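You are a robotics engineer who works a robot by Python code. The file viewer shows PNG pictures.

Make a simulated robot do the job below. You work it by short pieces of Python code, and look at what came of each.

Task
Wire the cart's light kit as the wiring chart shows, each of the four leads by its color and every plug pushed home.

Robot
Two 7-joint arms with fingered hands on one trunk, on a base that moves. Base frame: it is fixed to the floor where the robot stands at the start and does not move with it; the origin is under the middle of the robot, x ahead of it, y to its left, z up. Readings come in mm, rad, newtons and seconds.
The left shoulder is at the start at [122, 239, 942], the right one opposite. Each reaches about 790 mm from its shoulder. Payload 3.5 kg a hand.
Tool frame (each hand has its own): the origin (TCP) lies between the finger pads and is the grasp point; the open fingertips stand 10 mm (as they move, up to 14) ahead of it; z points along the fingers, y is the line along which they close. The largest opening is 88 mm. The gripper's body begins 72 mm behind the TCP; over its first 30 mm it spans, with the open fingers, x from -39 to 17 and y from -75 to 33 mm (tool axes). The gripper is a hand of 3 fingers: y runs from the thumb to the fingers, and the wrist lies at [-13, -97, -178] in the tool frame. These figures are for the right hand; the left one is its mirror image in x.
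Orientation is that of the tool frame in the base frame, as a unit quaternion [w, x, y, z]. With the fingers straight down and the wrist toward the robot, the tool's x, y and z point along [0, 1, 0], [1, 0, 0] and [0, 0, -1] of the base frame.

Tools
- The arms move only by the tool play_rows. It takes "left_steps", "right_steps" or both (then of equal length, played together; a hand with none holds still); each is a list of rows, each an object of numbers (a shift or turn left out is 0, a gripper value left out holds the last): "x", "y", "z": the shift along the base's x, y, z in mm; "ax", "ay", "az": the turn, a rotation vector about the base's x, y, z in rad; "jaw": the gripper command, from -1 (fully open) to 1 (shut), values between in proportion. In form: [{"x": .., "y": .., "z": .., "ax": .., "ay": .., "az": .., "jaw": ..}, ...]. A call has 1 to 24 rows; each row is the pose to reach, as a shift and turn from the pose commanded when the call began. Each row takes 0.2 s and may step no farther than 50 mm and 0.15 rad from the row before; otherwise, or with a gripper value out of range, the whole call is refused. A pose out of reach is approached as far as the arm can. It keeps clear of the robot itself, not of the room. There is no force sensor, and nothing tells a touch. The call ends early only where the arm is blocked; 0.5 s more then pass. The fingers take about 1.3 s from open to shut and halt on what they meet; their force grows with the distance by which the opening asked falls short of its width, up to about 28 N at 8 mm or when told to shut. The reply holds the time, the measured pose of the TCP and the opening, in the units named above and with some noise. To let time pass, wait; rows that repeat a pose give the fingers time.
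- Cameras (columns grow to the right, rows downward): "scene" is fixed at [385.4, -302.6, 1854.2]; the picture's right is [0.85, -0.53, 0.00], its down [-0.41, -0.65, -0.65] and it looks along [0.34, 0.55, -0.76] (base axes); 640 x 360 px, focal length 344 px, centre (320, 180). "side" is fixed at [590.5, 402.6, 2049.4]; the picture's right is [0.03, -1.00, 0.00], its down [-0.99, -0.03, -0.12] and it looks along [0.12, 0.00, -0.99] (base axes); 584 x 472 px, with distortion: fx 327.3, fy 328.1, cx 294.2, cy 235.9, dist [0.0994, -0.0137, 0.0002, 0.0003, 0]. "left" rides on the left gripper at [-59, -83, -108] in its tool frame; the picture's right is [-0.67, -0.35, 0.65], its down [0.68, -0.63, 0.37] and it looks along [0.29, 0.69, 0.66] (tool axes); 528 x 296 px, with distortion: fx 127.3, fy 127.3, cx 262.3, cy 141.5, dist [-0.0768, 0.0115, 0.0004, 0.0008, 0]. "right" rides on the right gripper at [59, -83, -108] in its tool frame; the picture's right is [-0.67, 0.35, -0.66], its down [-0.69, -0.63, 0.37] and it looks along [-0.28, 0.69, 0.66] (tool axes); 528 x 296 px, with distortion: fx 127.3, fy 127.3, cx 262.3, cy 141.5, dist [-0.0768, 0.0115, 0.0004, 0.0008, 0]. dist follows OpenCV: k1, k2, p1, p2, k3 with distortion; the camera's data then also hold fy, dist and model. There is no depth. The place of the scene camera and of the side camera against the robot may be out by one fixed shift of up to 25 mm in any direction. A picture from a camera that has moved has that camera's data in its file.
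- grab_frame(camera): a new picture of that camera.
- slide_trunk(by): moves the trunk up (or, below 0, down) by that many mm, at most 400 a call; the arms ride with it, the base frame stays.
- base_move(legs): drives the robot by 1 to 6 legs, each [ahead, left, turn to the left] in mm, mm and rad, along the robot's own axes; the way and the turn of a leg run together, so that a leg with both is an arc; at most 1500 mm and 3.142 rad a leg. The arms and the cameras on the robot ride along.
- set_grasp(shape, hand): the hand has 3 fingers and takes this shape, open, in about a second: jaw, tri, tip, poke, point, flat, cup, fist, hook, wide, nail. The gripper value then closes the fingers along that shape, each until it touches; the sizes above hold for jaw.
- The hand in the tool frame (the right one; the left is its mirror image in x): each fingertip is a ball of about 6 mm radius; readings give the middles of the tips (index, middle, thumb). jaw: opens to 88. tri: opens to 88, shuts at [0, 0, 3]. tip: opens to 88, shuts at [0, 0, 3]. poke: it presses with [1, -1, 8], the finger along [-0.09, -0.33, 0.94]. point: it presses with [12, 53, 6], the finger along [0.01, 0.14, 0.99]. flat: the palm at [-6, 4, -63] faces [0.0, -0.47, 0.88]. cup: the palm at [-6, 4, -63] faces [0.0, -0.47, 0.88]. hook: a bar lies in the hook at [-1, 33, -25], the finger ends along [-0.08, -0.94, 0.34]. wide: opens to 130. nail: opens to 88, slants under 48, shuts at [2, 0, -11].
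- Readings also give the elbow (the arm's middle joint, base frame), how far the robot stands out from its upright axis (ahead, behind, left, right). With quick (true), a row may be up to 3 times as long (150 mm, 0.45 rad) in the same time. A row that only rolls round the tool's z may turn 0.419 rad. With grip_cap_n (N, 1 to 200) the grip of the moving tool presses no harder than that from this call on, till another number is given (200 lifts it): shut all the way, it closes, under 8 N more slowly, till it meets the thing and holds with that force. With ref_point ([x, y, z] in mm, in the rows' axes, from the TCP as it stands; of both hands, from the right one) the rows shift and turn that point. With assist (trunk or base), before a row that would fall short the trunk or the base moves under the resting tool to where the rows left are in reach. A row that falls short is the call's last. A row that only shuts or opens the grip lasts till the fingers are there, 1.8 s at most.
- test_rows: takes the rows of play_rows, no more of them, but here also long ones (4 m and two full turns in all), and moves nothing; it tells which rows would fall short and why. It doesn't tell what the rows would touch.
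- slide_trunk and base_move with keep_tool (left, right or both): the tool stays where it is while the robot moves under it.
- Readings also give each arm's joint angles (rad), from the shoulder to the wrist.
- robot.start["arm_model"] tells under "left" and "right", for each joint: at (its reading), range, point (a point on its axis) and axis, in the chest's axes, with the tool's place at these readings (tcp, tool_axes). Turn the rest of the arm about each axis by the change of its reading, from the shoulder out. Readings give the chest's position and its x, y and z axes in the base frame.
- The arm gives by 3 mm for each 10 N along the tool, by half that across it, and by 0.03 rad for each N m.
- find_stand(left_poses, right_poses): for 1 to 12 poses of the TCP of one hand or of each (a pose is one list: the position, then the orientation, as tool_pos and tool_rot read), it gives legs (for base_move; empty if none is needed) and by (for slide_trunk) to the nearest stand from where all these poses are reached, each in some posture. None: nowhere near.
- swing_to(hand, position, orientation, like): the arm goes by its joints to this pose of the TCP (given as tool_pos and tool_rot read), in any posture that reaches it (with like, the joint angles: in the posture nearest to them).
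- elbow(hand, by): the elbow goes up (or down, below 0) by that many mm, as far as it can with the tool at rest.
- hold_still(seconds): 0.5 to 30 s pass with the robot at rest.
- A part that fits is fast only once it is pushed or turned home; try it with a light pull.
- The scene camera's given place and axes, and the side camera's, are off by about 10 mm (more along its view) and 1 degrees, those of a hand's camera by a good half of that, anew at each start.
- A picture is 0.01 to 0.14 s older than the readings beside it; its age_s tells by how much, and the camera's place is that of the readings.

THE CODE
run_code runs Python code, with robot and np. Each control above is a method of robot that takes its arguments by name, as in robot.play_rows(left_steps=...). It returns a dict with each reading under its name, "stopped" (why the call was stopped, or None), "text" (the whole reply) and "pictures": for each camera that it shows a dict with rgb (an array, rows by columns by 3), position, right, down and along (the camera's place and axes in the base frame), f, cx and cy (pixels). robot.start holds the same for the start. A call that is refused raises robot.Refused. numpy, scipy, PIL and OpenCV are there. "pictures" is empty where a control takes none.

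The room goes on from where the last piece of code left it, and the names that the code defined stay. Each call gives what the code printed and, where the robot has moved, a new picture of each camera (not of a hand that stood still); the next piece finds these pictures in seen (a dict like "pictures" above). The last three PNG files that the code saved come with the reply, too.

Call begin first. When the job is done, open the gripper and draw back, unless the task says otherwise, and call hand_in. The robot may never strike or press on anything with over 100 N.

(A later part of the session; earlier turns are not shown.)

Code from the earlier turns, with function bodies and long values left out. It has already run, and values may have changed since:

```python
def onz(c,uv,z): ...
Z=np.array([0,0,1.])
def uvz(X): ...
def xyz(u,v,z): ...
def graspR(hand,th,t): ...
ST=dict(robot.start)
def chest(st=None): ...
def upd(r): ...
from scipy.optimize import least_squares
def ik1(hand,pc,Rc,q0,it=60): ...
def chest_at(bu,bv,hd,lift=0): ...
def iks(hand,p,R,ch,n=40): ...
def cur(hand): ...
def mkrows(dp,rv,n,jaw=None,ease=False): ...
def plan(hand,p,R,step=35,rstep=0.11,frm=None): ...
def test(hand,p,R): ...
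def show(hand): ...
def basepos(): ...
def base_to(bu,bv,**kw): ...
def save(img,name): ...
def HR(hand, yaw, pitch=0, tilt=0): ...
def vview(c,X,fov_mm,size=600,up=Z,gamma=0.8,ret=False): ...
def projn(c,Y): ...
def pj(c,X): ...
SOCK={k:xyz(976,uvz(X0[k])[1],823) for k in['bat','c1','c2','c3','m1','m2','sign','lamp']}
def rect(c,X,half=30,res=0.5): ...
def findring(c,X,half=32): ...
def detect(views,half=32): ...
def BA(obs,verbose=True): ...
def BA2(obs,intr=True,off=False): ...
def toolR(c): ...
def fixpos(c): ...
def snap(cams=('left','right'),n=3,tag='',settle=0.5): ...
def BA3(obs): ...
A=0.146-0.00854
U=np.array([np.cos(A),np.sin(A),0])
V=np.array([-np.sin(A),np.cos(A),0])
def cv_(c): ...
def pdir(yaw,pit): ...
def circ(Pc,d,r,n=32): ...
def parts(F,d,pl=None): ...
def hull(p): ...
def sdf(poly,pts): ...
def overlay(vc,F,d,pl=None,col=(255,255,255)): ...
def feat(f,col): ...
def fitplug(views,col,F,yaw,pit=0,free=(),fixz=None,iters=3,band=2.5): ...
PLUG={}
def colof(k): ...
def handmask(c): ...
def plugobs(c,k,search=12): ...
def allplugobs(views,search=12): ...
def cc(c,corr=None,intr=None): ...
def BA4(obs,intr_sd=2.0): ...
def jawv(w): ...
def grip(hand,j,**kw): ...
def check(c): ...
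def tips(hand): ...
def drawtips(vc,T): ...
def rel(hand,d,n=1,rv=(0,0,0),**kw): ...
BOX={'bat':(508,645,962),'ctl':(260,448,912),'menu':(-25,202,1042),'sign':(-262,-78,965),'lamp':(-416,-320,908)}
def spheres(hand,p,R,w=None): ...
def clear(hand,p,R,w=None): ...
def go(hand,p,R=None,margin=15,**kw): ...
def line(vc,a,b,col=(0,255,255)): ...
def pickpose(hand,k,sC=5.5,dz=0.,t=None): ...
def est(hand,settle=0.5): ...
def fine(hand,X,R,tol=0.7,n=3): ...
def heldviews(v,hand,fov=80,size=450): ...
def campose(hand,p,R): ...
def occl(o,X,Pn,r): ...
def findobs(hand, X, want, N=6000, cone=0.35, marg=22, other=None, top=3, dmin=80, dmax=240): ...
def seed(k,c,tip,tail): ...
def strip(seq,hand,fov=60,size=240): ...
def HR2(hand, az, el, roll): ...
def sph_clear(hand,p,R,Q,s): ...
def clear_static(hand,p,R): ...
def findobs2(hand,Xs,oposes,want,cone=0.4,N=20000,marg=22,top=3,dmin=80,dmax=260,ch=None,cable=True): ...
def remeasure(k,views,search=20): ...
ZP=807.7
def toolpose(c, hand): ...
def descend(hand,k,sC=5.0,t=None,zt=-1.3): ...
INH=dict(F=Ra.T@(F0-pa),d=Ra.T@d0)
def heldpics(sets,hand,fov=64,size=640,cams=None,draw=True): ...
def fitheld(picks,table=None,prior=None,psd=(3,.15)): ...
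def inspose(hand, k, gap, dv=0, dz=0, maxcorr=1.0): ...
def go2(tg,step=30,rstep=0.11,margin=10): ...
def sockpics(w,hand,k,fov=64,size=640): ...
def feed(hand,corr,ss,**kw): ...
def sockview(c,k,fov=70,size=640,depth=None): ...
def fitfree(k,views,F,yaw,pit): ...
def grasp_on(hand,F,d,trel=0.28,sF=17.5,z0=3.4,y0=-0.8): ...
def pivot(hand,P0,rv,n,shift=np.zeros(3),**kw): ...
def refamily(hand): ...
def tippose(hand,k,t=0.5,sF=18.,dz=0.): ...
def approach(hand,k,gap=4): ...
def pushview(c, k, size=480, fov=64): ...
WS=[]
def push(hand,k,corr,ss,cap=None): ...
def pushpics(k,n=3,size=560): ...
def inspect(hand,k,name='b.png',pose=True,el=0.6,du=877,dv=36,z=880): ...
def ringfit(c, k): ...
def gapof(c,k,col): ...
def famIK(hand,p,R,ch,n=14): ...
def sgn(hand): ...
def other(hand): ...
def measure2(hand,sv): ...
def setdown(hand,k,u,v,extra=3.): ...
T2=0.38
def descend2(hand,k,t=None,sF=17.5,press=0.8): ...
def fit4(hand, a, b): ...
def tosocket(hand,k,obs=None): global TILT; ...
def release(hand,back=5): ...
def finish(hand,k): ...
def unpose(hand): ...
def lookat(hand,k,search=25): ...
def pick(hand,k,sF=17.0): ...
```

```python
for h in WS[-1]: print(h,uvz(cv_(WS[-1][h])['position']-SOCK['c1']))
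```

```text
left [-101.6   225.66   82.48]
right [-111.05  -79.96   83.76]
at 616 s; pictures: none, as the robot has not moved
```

```python
def tail(k,pl,pr,size=640,rl=(0,0),rr=(0,0),i=-1):
    # pl, pr: relief end in the left / right pane (pane coords), rl, rr: seen ring minus drawn ring
    w=WS[i];hs=list(w);vcs=[vview(cv_(w[h]),SOCK[k]-20*U-1*Z,64,(size,size*5//8),ret=True) for h in hs]
    obs=[np.array(pl,float)-rl,np.array(pr,float)-rr]
    r=least_squares(lambda x:np.concatenate([pj(vc,SOCK[k]+x[0]*U+x[1]*V+x[2]*Z)-o for vc,o in zip(vcs,obs)]),[-40,0,0])
    print('tail uvz',r.x.round(1),'res',r.fun.round(0));return r.x
tail('c1',(515,258),(160,285),rl=(0,12),rr=(5,5));tail('c1',(545,236),(148,290),rl=(0,12),rr=(5,5),i=-2)
```

```text
tail uvz [-40.4   3.   -1.7] res [-7. -7. -5.  8.]
tail uvz [-43.2   1.8   0.3] res [-5. -5. -3.  6.]
at 616 s; pictures: none, as the robot has not moved
```

```python
push('right','c1',-2.8*V+1.0*Z,(0,1,2,3),cap=14)
pushpics('c1',2,640)
```

```text
t 617.5 cum 14 tip [ 9.61 -2.84  0.01] w 0.1 [3.3, -6.5, 0.1] [-5.1, 4.7, -1.5] chest 49.4
at 618 s; pictures: scene, right, side, a.png
```

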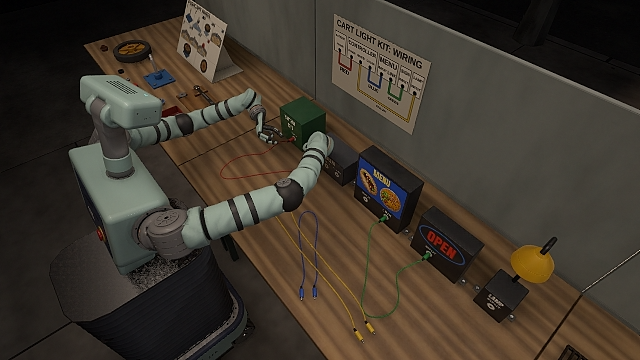

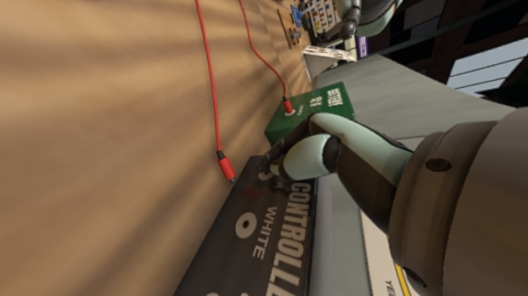

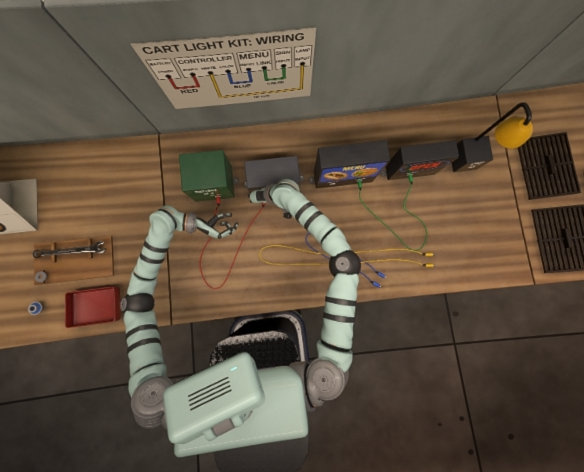

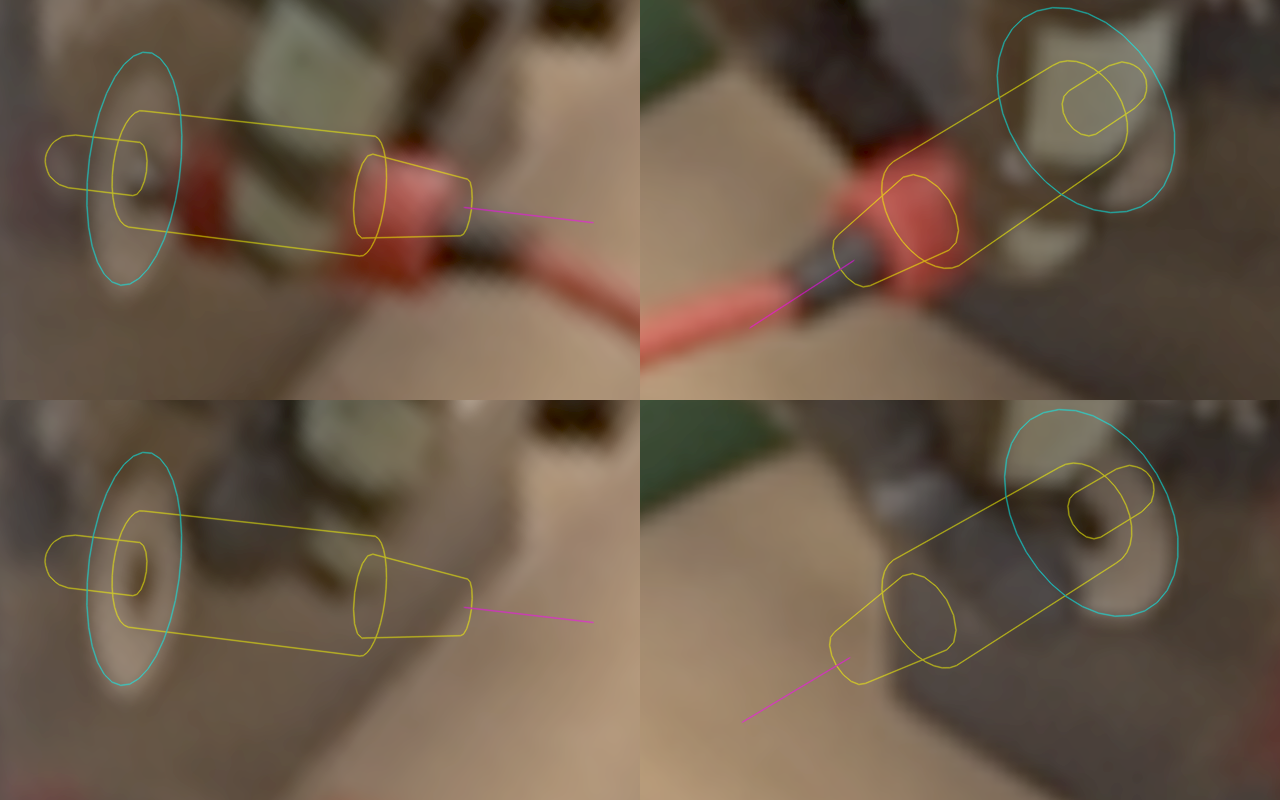

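```python
rel('right',-25*U+10*Z,3);grip('right',jawv(22),grip_cap_n=3)
v=snap()
X0=xyz(945,414,808)
save(np.hstack([vview(cv_(v[h]),X0,120,600) for h in v]),'a.png')
print(list(v),PLUG.keys())
```

```text
right w 20.3 [[0.0, 16.2, 3.7], [-7.6, -3.0, -39.6], [0.2, -17.0, 2.1]]
['left', 'right'] dict_keys(['red1', 'red2', 'gr1', 'gr2', 'ye1', 'ye2', 'bl1', 'bl2'])
at 621 s; pictures: scene, right, side, a.png
```

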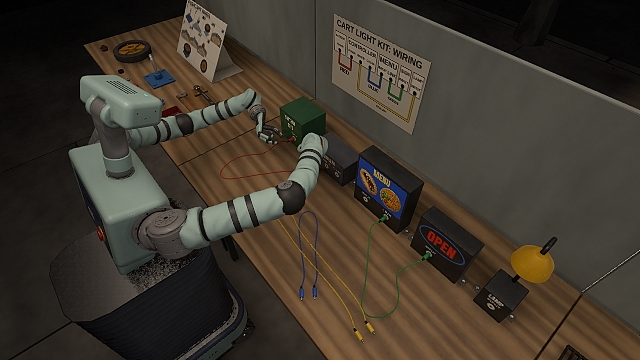

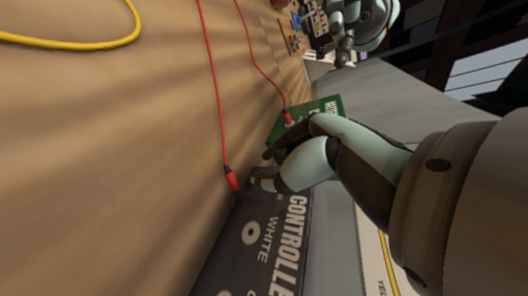

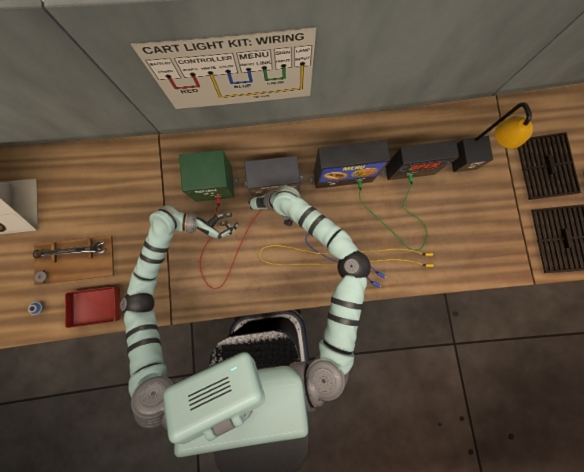

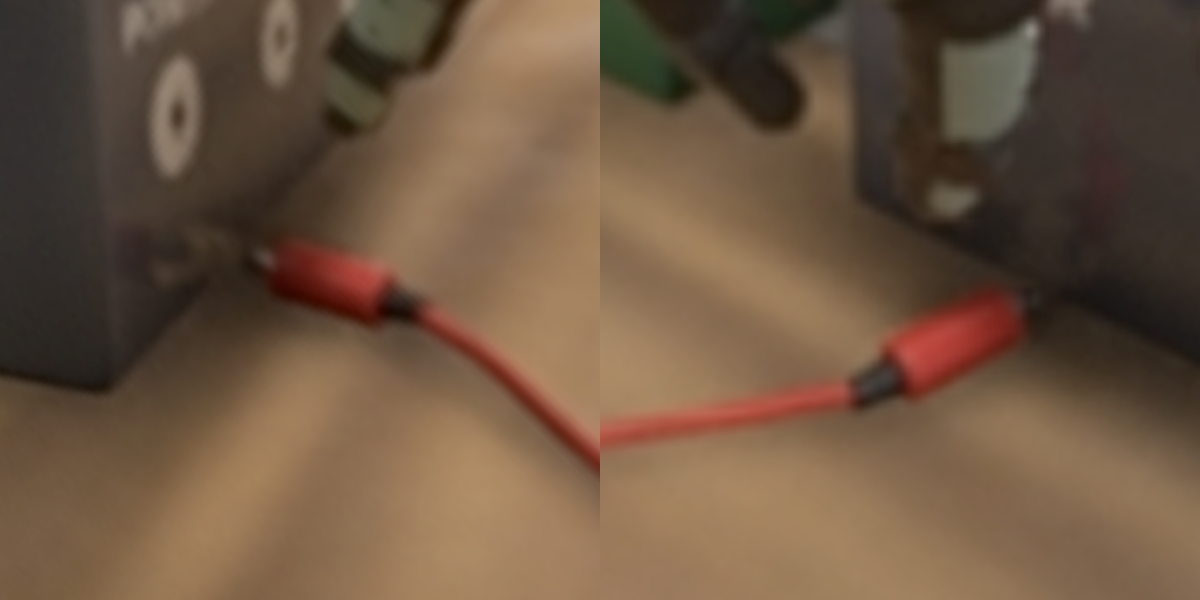

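```python
vc=vview(cv_(v['right']),X0,120,600,ret=True)
a=onz(vc,(418,310),809.2);b=onz(vc,(295,372),809.2);p=PLUG['red2'];p['C']=p['C2']=(a+b)/2;p['C'][2]=ZP;p['yaw']=np.arctan2(*(a-b)[1::-1]);print(uvz(p['C']),p['yaw']-A,np.linalg.norm(a-b))
save(remeasure('red2',[v['right'],v['left']]),'a.png')
X,R=tippose('right','red2',T2,17.0);print(uvz(X),clear('right',X,R),clear('right',X+10*Z,R),BOX);print(test('right',X,R))
```

```text
[941.99 397.6  807.7 ] -0.322980062306012 29.022031565845065
red2 1 views [942.15 401.74 807.68] yaw -0.416 e 0.17 moved [ 0.16  4.14 -0.02] -0.093
[938.16 403.83 810.49] (-3.154602347064838, 'table') (6.845397652935162, 'table') {'bat': (508, 645, 962), 'ctl': (260, 448, 912), 'menu': (-25, 202, 1042), 'sign': (-262, -78, 965), 'lamp': (-416, -320, 908)}
every row is in reach
right fingertips at the last pose, as now bent (base frame): [[881.0, 544.0, 808.0], [866.0, 528.0, 850.0], [871.0, 512.0, 809.0]]
at 621 s; pictures: scene, side, a.png
```

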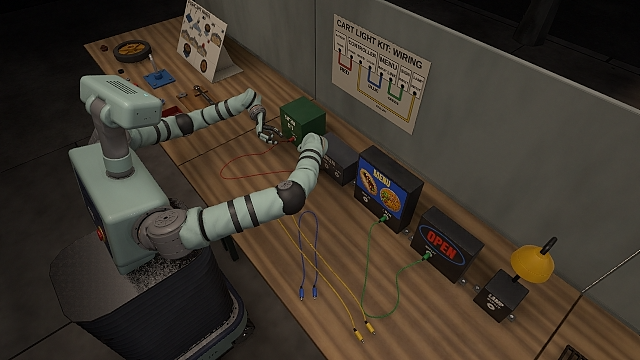

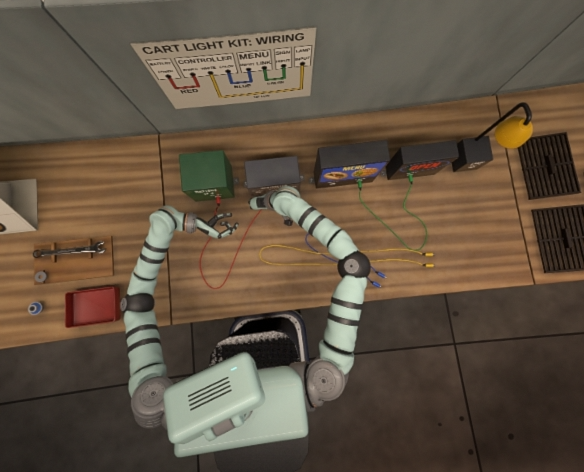

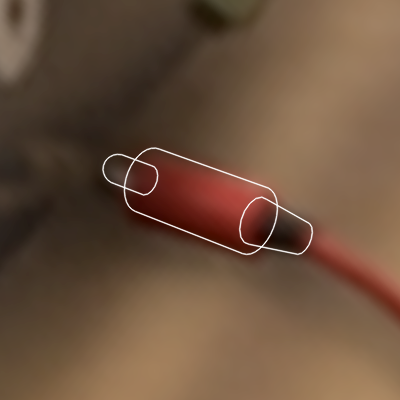

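```python
X,R=tippose('right','red2',T2,17.0)
v0=v
go('right',X+40*Z-20*U,R,margin=8);v=snap()
PLUG['red2']['C']=PLUG['red2']['C2']=xyz(942,399.5,ZP)
im=remeasure('red2',[v['right'],v0['right'],v['left']],30)
for c in (v['right'],v0['right'],v['left']): print(plugobs(cv_(c),'red2',30) is not None)
save(im,'a.png')
```

```text
right uvz [919.65 403.39 852.1 ] q [ 2.15  0.8  -2.23  1.5   1.89 -0.21 -0.14] elb [ 642.83  184.35 1187.2 ] w 20.8
   err 2.2 mm 0.006 rad
red2 1 views [942.27 402.3  807.68] yaw -0.338 e 0.14 moved [ 0.27  2.8  -0.02] 0.078
False
False
True
at 623 s; pictures: scene, right, side, a.png
```

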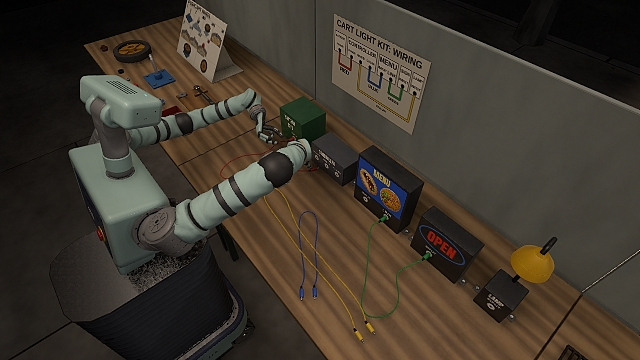

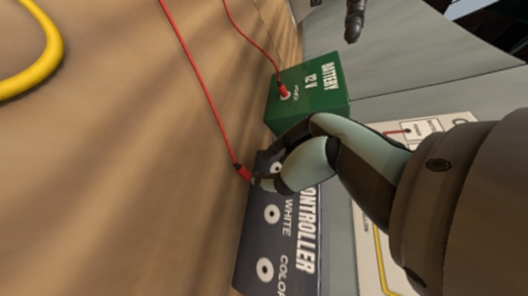

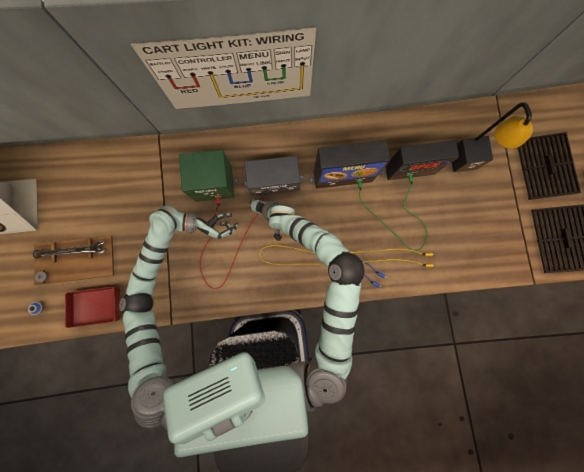

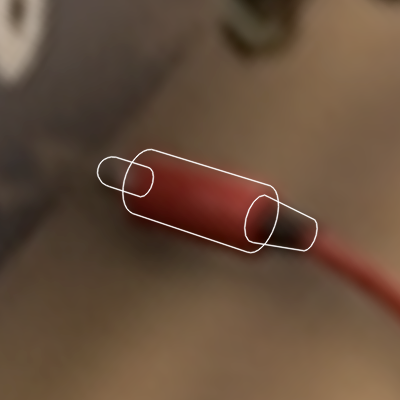

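```python
vs=[cv_(v0['right']),cv_(v['left'])]
for fz in (ZP,None):
    F,yw,pt,pl,e=fitplug(vs,'red',xyz(942,399.5,ZP)+12.5*pdir(A-.34,0),A-.34,fixz=fz,iters=3) if True else None
    print(uvz(F-12.5*pdir(yw,0)),yw-A,pt,e)
F,yw,pt,pl,e=fitplug(vs[:1],'red',xyz(942,399.5,ZP)+12.5*pdir(A-.34,0),A-.34,fixz=ZP,iters=3);print(uvz(F-12.5*pdir(yw,0)),yw-A,pt,e)
Cn=F-12.5*pdir(yw,0)
save(np.hstack([overlay(vview(d,Cn,70,400,ret=True),F,pdir(yw,0)) for d in vs+[cv_(v['right'])]]),'a.png')
```

```text
[943.38 399.82 806.58] -0.3117359759327466 2.0959894461735443e-05 0.20267350105551457
[943.51 399.8  805.74] -0.3069636801361236 -0.04776974636871 0.15026831119800063
[943.05 399.13 807.67] -0.2994560629649113 -1.6098598669445816e-06 0.16856329845552703
at 623 s; pictures: a.png
```

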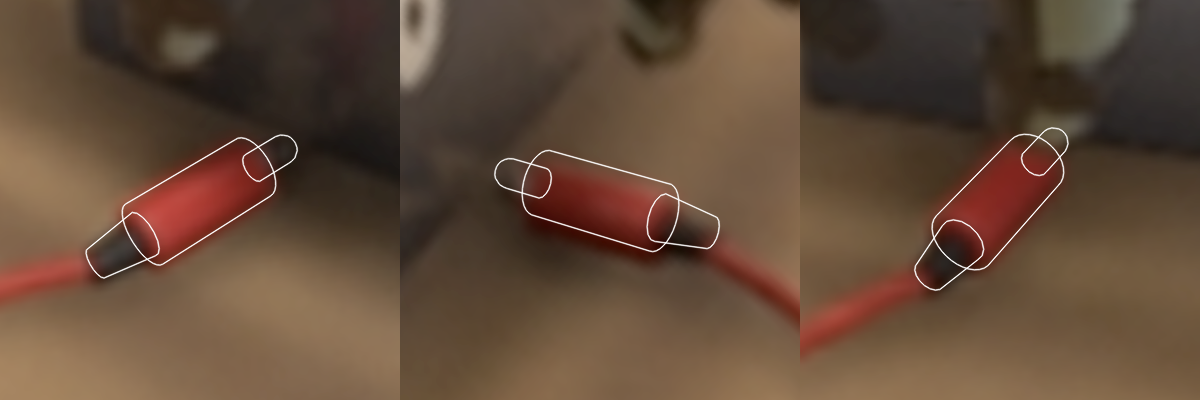

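```python
p=PLUG['red2'];p['C']=p['C2']=xyz(943.1,399.3,ZP);p['yaw']=A-0.305
X,R=descend2('right','red2',sF=17.0);show('right')
w=snap();print(ST['right_fingertips'])
save(heldpics([w],'right',size=640),'a.png')
```

```text
fine 1 [ 0.74 -0.74  0.15] [-2.98  3.21 -1.15]
fine 2 [ 0.52  0.98 -0.39] [ 4.4  -3.95 -0.88]
at [-0.44 -0.    0.96] [807.02 849.54 808.96]
right uvz [938.4 401.7 810.9] q [ 1.85  0.82 -1.89  1.33  2.04 -0.4  -0.54] elb [ 653.8   162.24 1107.7 ] w 21.0
[[-0.1, 16.9, 2.8], [-6.9, -2.9, -38.8], [0.2, -17.0, 2.1]]
at 631 s; pictures: scene, right, side, a.png
```

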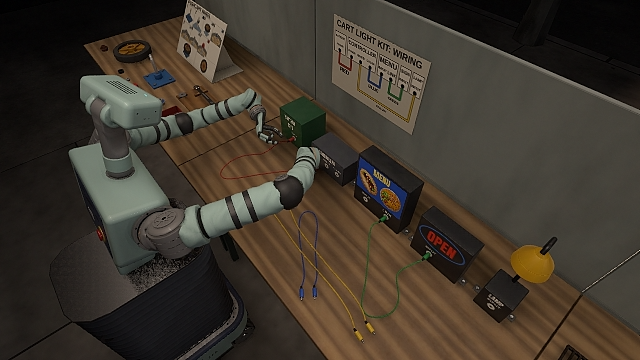

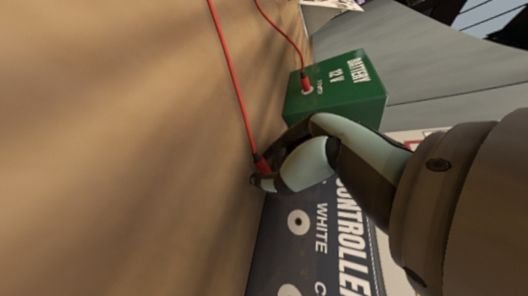

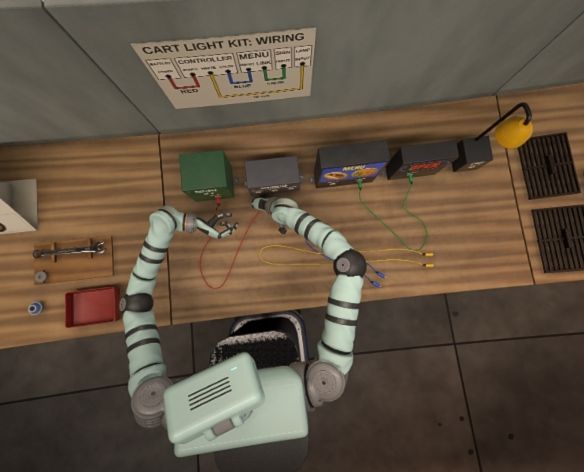

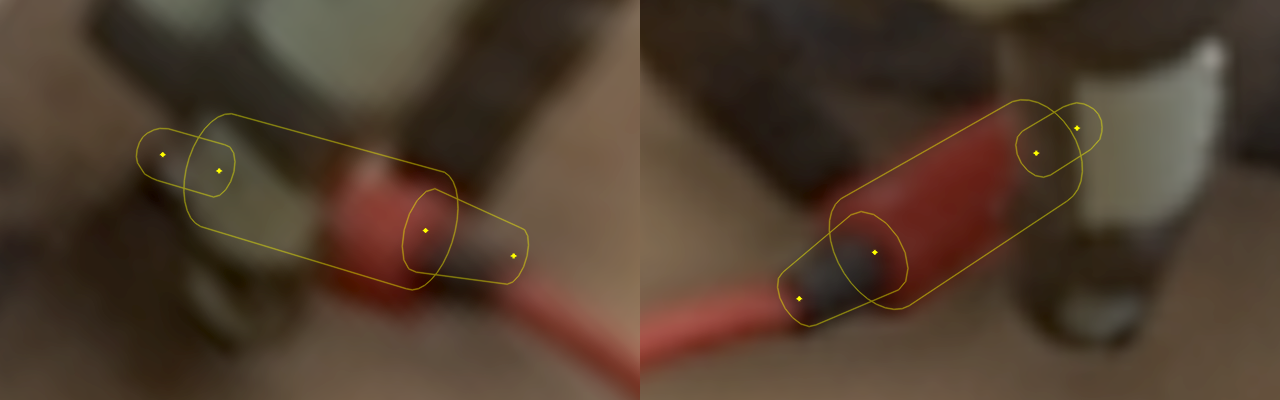

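```python
d=pdir(PLUG['red2']['yaw'],0)
# roll about the plug axis so that the thumb (on the -V side) goes down
rv=0.04*d; print('thumb dz',np.cross(rv,-15*V)[2])
rel('right',-0.3*Z,2,rv);grip('right',jawv(16));p,R=est('right');print(uvz(p),[uvz(t)[2] for t in tips('right')],ST['right_fingertips'])
grip('right',1.0,grip_cap_n=2);upd(robot.hold_still(seconds=0.5));w1=snap();print([uvz(t)[2] for t in tips('right')],ST['right_fingertips'])
rel('right',-1.5*Z,2);w2=snap();print([uvz(t)[2] for t in tips('right')],ST['right_fingertips'],ST['right_grip_width'])
rel('right',15*Z,3,grip_cap_n=3);w3=snap();print(ST['time'],ST['right_fingertips'],ST['right_grip_width'])
save(heldpics([w1,w2,w3],'right',size=560),'a.png')
```

```text
thumb dz -0.5723081715406363
right w 16.6 [[0.1, 11.2, 2.3], [-6.8, -2.1, -43.6], [-0.2, -12.4, 2.2]]
[938.66 400.7  811.21] [np.float64(808.0003494663987), np.float64(850.2578467908903), np.float64(808.188281573499)] [[0.2, 14.0, 2.7], [-7.2, -2.7, -40.5], [-0.4, -14.1, 1.7]]
right w 6.1 [[-0.6, 10.6, 4.0], [-6.3, -2.4, -41.2], [-1.5, -10.6, 2.5]]
[np.float64(806.9749698442704), np.float64(850.5831880057211), np.float64(807.9746675868415)] [[-0.6, 10.6, 4.0], [-6.3, -2.4, -41.2], [-1.5, -10.6, 2.5]]
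[np.float64(806.7749698442703), np.float64(850.3831880057211), np.float64(807.7746675868415)] [[-0.6, 10.6, 4.0], [-6.3, -2.4, -41.2], [-1.5, -10.6, 2.5]] 6.1
638.5 [[-0.6, 12.1, 2.9], [-7.7, -2.3, -43.9], [-0.2, -10.8, 2.9]] 8.2
at 638 s; pictures: scene, right, side, a.png
```

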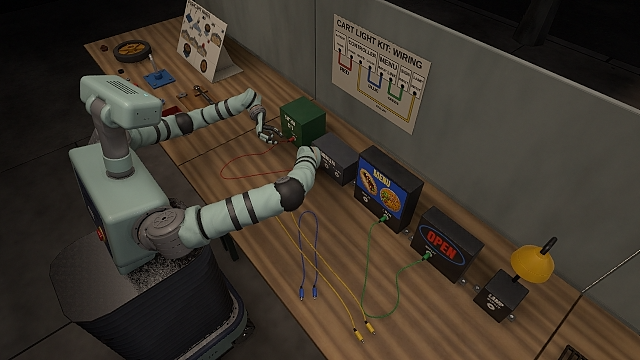

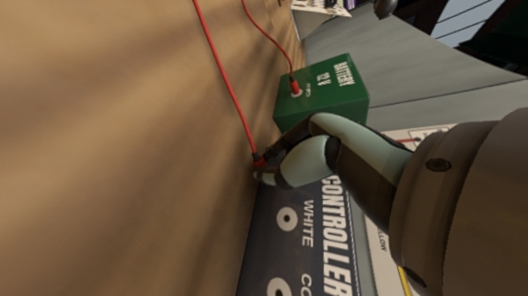

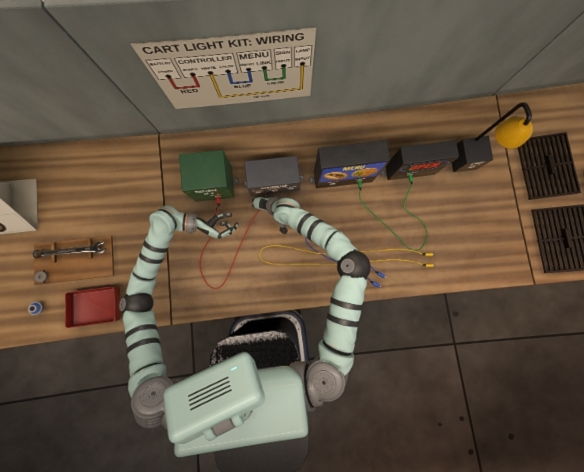

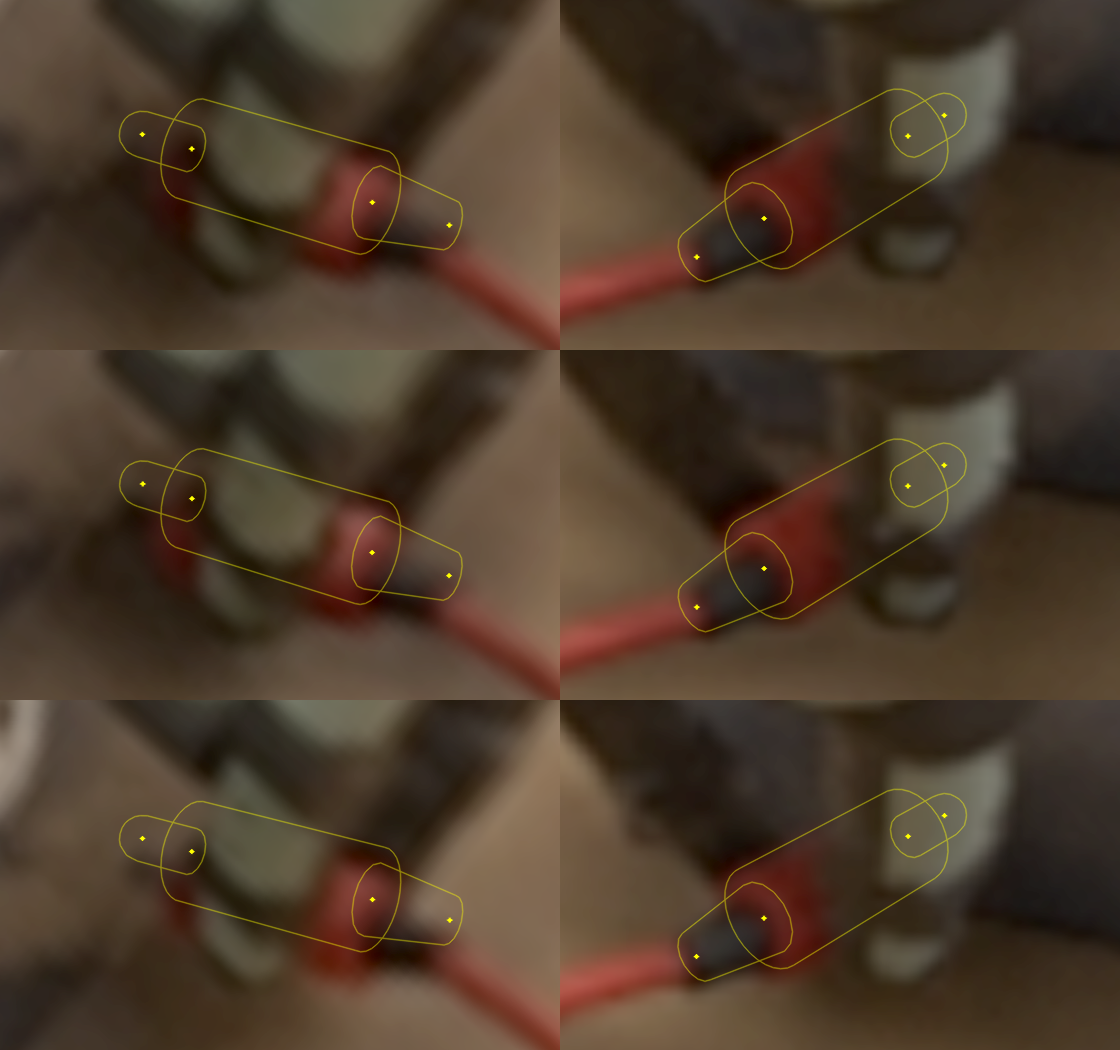

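```python
go('right',xyz(830,373,848),graspR('right',A,T2),step=22,margin=4)
go('left',xyz(895,424,965),HR2('left',1.33,.12,-.9),margin=10)
va,vb=measure2('right',414)
```

```text
right uvz [830.92 375.69 847.6 ] q [ 1.84  1.17 -1.78  1.82  2.05 -0.48 -0.76] elb [ 603.31   76.05 1134.3 ] w 6.3
   err 2.9 mm 0.008 rad
left uvz [896.51 427.28 967.  ] q [ 1.22  0.45 -0.55  1.28  2.32 -0.95 -1.74] elb [627.66 785.5  933.8 ] w 28.2
   err 4.1 mm 0.009 rad
645.3 6.9 [[0.8, 11.4, 3.7], [-7.7, -2.3, -43.9], [-2.0, -10.4, 4.1]]
right uvz [792.85 401.14 854.5 ] q [ 1.68  1.12 -1.51  1.74  2.48 -0.91 -1.3 ] elb [ 608.57   76.83 1104.9 ] w 6.9
left uvz [896.21 426.62 965.4 ] q [ 1.22  0.45 -0.55  1.27  2.32 -0.95 -1.74] elb [625.65 785.58 929.2 ] w 28.2
at 645 s; pictures: scene, right, left, side, a.png
```

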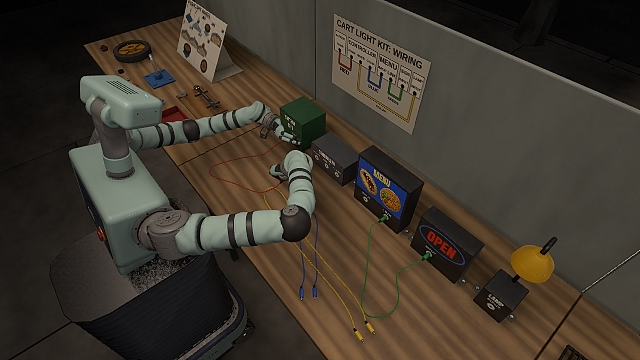

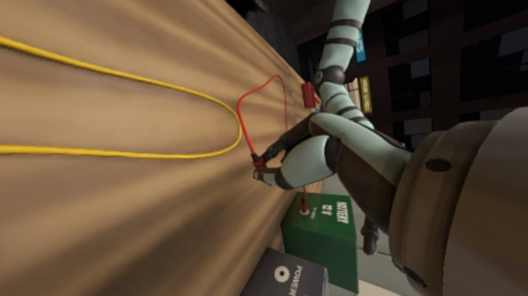

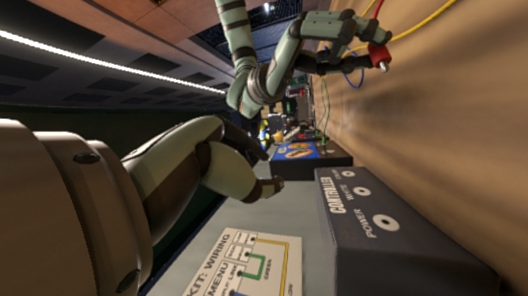

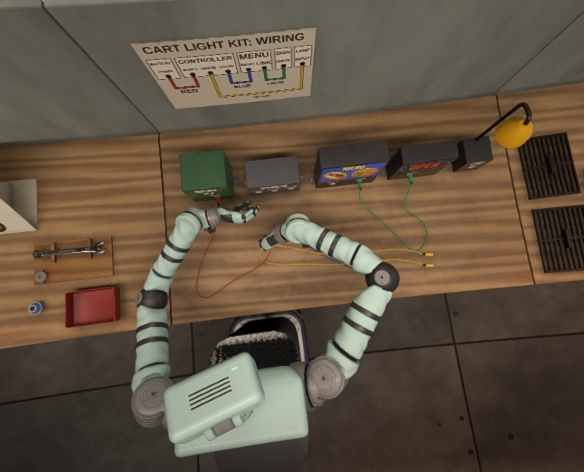

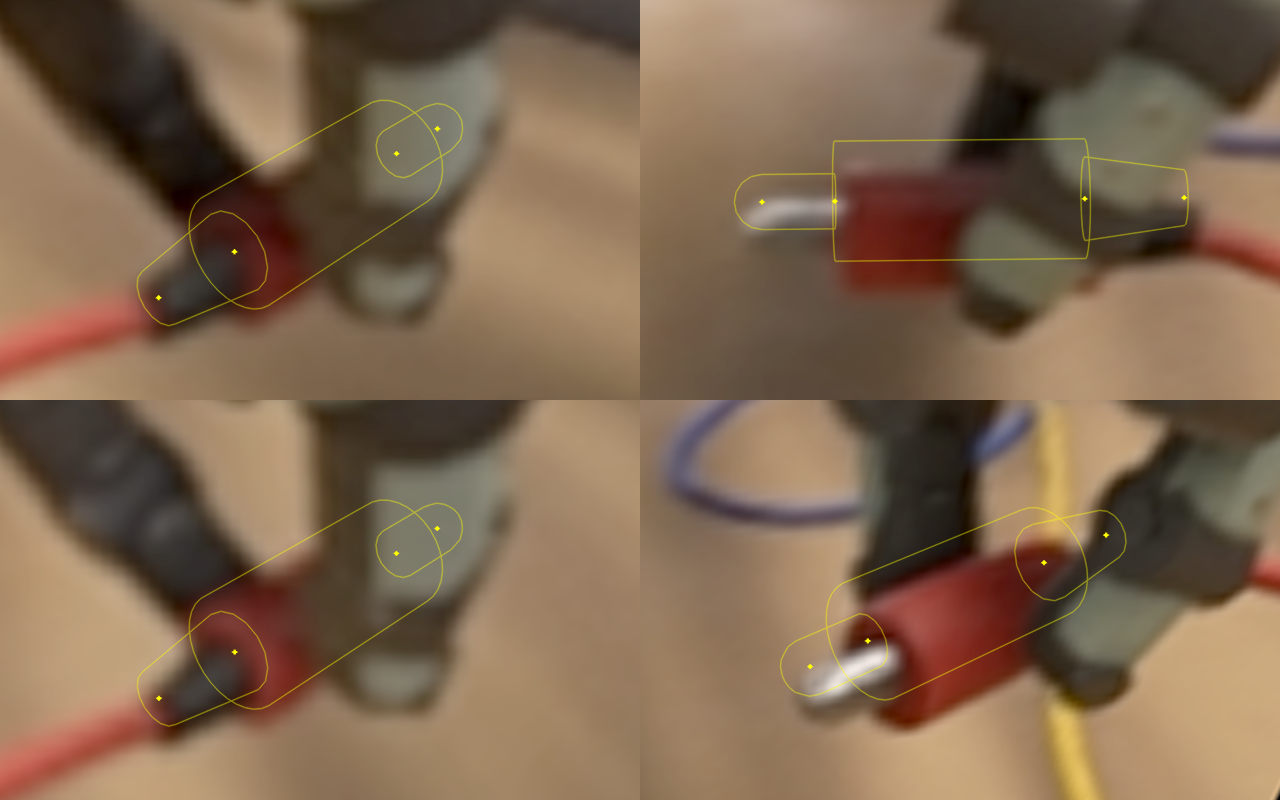

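```python
fit4('right',[(157,314),(230,265),(768,226),(843,229),(1195,238)],[(160,716),(236,668),(820,694),(880,665)])
tosocket('right','c1');print(ST['right_fingertips'])
```

```text
F [-13.5    0.65  11.04] d [-0.93, 0.01, 0.369] sd [0.35 0.56 0.32 0.02 0.02] res [-0.52  0.57 -0.36  0.79 -0.49  0.4  -0.77 -0.32 -0.91 -1.71 -0.79  0.41 -0.98  0.5   0.17 -0.47 -0.4   0.03  0.42  0.32  0.72  0.02 -0.06]
[918.65 413.87 850.58] [-0.    0.   -0.01]
left uvz [858.26 498.19 949.7 ] q [ 1.2   0.57 -0.47  1.28  2.56 -1.54 -2.09] elb [620.26 823.98 936.1 ] w 28.2
right uvz [837.58 387.38 851.9 ] q [ 1.89  1.13 -1.81  1.79  2.06 -0.48 -0.72] elb [ 609.25   88.35 1142.4 ] w 6.0
right uvz [920.06 415.85 850.2 ] q [ 1.76  0.88 -1.62  1.32  2.31 -0.7  -0.95] elb [ 647.4   142.23 1101.2 ] w 5.6
   err 2.6 mm 0.002 rad
650.7 5.1
right uvz [939.82 414.93 850.6 ] q [ 1.74  0.83 -1.57  1.2   2.36 -0.78 -1.  ] elb [ 653.23  154.45 1088.7 ] w 5.1
tip-socket [-4.23  0.18  0.29] dir [1. 0. 0.]
[[0.4, 9.6, 4.5], [-7.7, -2.3, -43.9], [-1.2, -11.0, 2.6]]
at 651 s; pictures: scene, right, left, side, a.png
```

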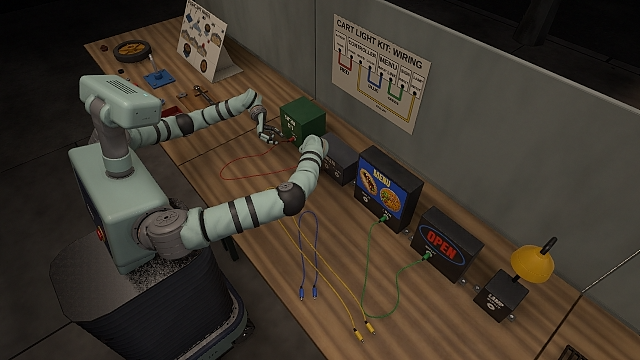

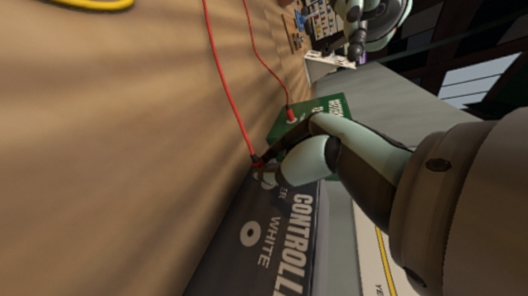

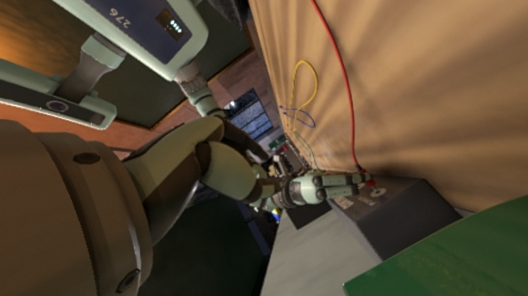

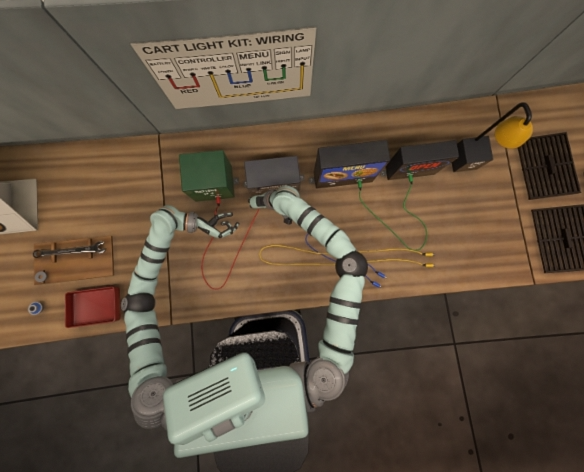

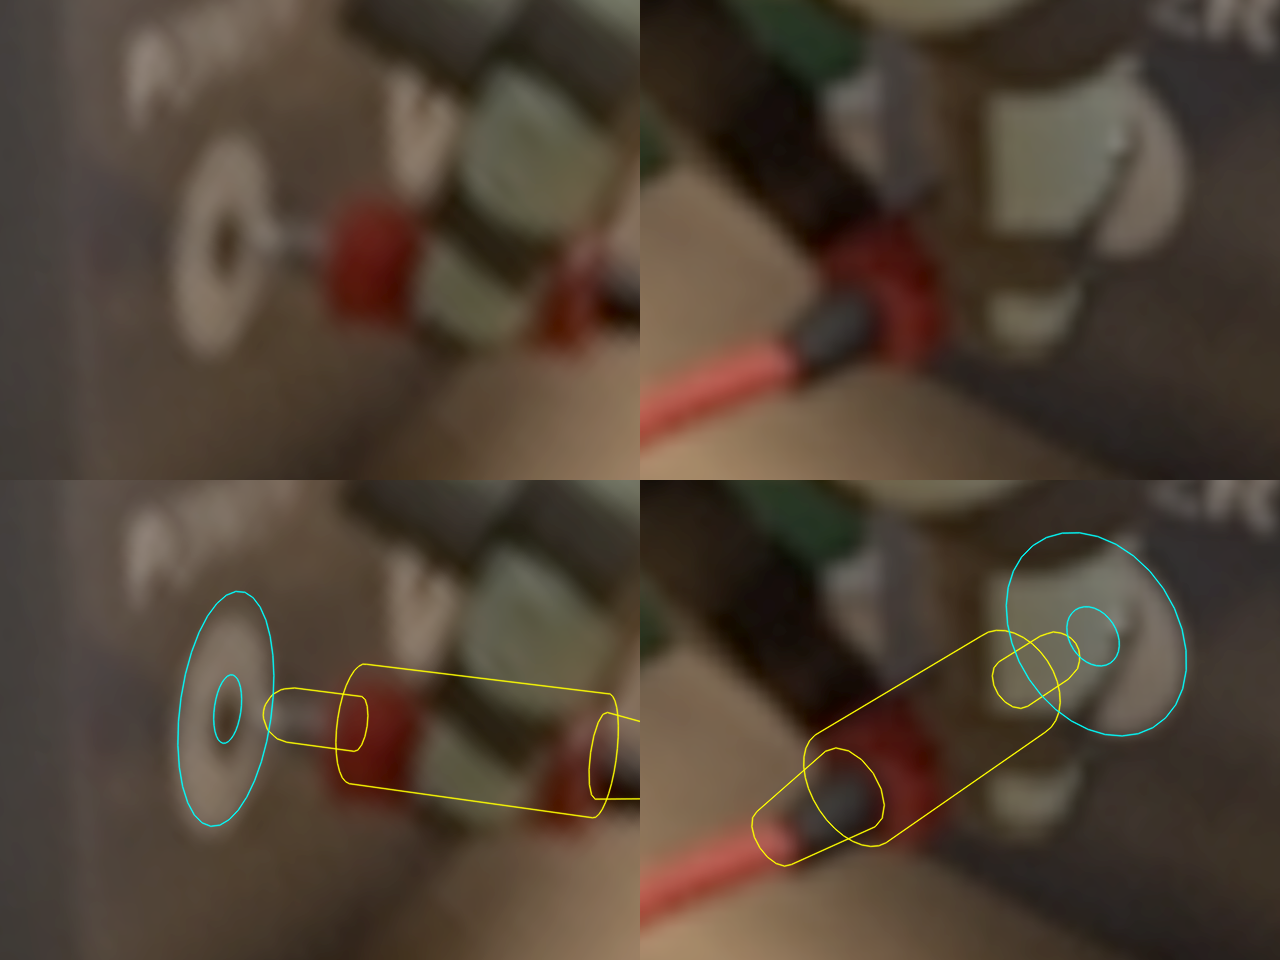

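```python
push('right','c1',-0.2*V,(0,2.5,5,7,8),cap=3.5)
pushpics('c1',1,640)
```

```text
t 652.5 cum 8 tip [ 3.18  0.38 -0.16] w 5.6 [-0.2, 9.8, 3.2] [0.3, -10.2, 3.0] chest 47.5
at 653 s; pictures: scene, right, side, a.png
```

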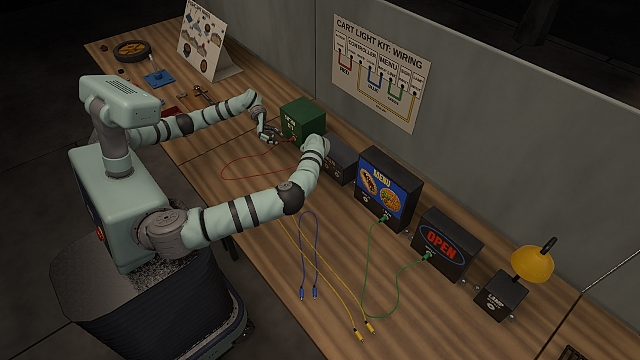

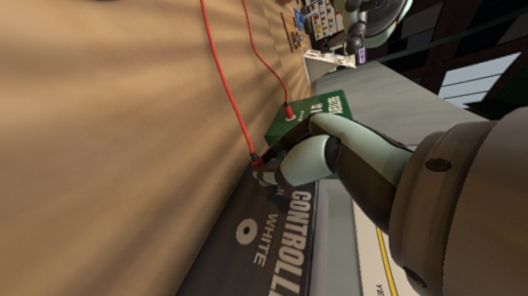

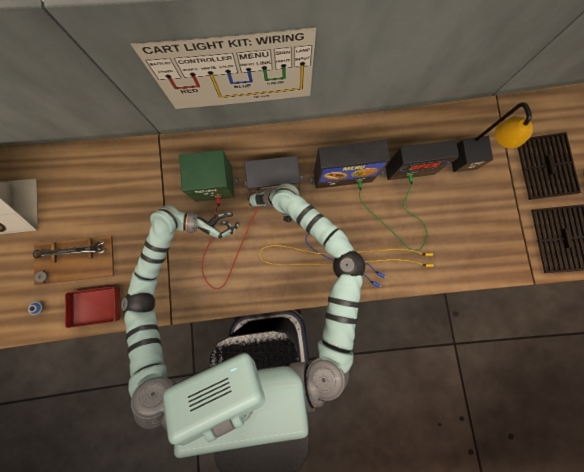

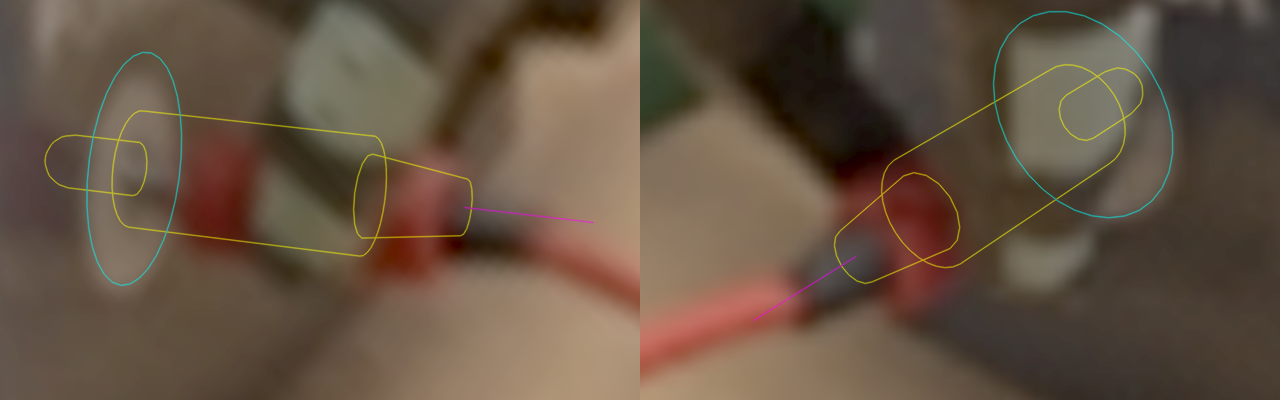

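```python
push('right','c1',-0.5*Z,(1,2.5),cap=3.5)
grip('right',jawv(18));w=snap();WS.append(w)
pushpics('c1',2,640)
```

```text
t 653.7 cum 10.5 tip [ 5.04  0.55 -0.48] w 6.9 [1.3, 9.8, 3.2] [0.2, -10.2, 2.1] chest 47.4
right w 16.0 [[1.3, 14.3, 2.5], [-7.3, -3.4, -40.6], [-0.1, -15.6, 2.5]]
at 656 s; pictures: scene, right, side, a.png
```

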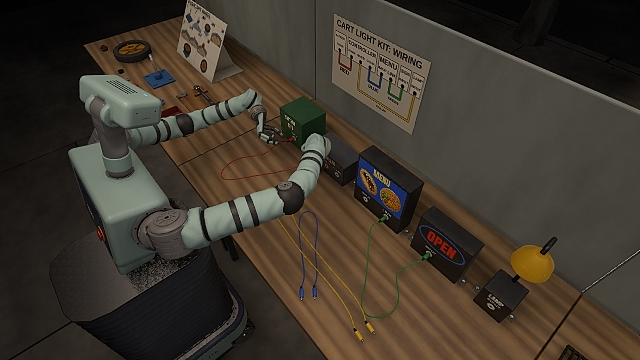

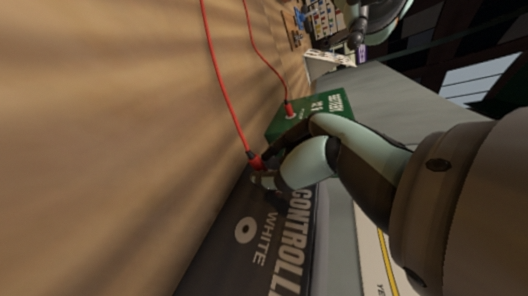

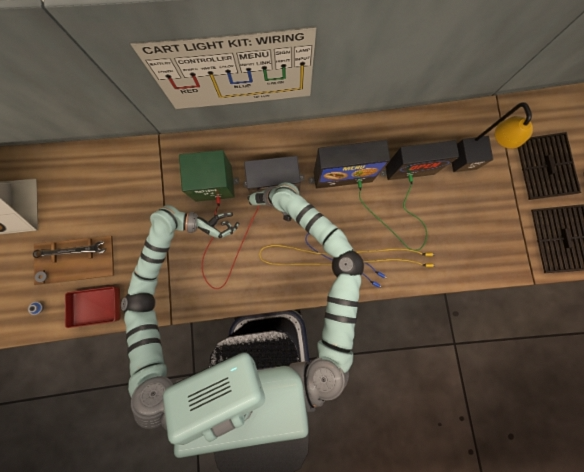

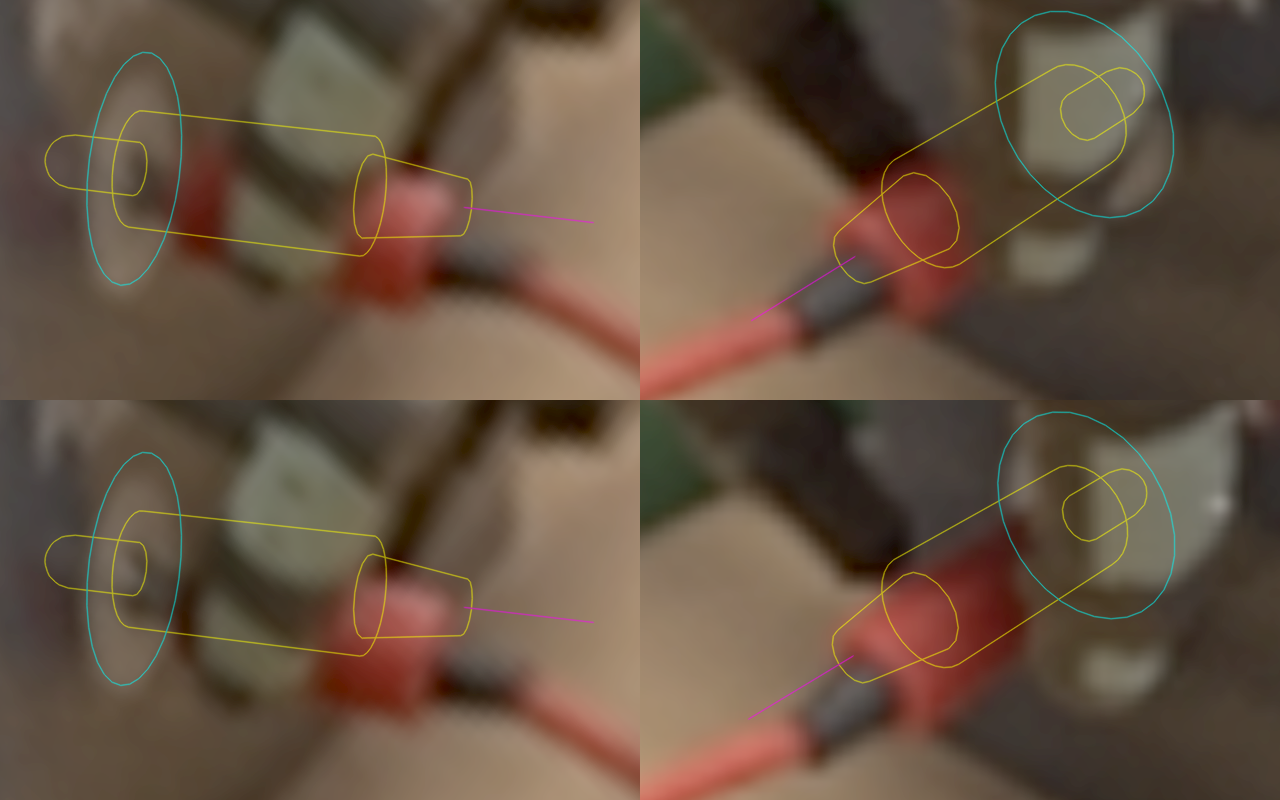

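```python
T_=tail('c1',(517,288),(175,333),rl=(0,16),rr=(0,5))
E=SOCK['c1']+T_[0]*U+T_[1]*V+T_[2]*Z;piv=SOCK['c1']+1.5*U;d=(piv-E)/np.linalg.norm(piv-E);F=E+35*d
print('F',uvz(F-SOCK['c1']),'d',uvz(d))
p,R=est('right',0)
tp=[p+R@np.array(t) for t in ([0,10,3.3],[0,-10.5,2.8])];mid=(tp[0]+tp[1])/2;s=(mid-F)@d;print('mid rel axis',uvz(mid-F-s*d),'s',s,'tips',[uvz(t-SOCK['c1']) for t in tp])
```

```text
tail uvz [-40.4   0.2  -5.8] res [-2. -2. -2.  3.]
F [-5.7   0.03 -1.  ] d [ 0.99 -0.    0.14]
mid rel axis [-0.56 -0.65  4.  ] s -12.077191090488473 tips [array([-18.04,   9.68,   1.1 ]), array([-18.4 , -10.82,   1.56])]
at 656 s; pictures: none, as the robot has not moved
```

```python
tgt=F-17*d-0.9*Z
X=p+tgt-mid;print(uvz(X-p))
p,R=fine('right',X,R,tol=.5,n=2)
grip('right',1.0,grip_cap_n=8);INH['F']=R.T@(F-p);INH['d']=R.T@d;print(INH)
w=snap();WS.append(w);pushpics('c1',1,640)
```

```text
[-4.32  0.67 -5.58]
fine 2 [-0.79 -0.57  0.84] [ 0.64  0.46 -0.43]
right w 11.2 [[0.8, 9.4, 3.0], [-7.3, -3.2, -44.2], [0.1, -11.1, 2.0]]
{'F': array([-17.26,   0.39,   7.33]), 'd': array([-0.97,  0.  ,  0.24])}
at 661 s; pictures: scene, right, side, a.png
```

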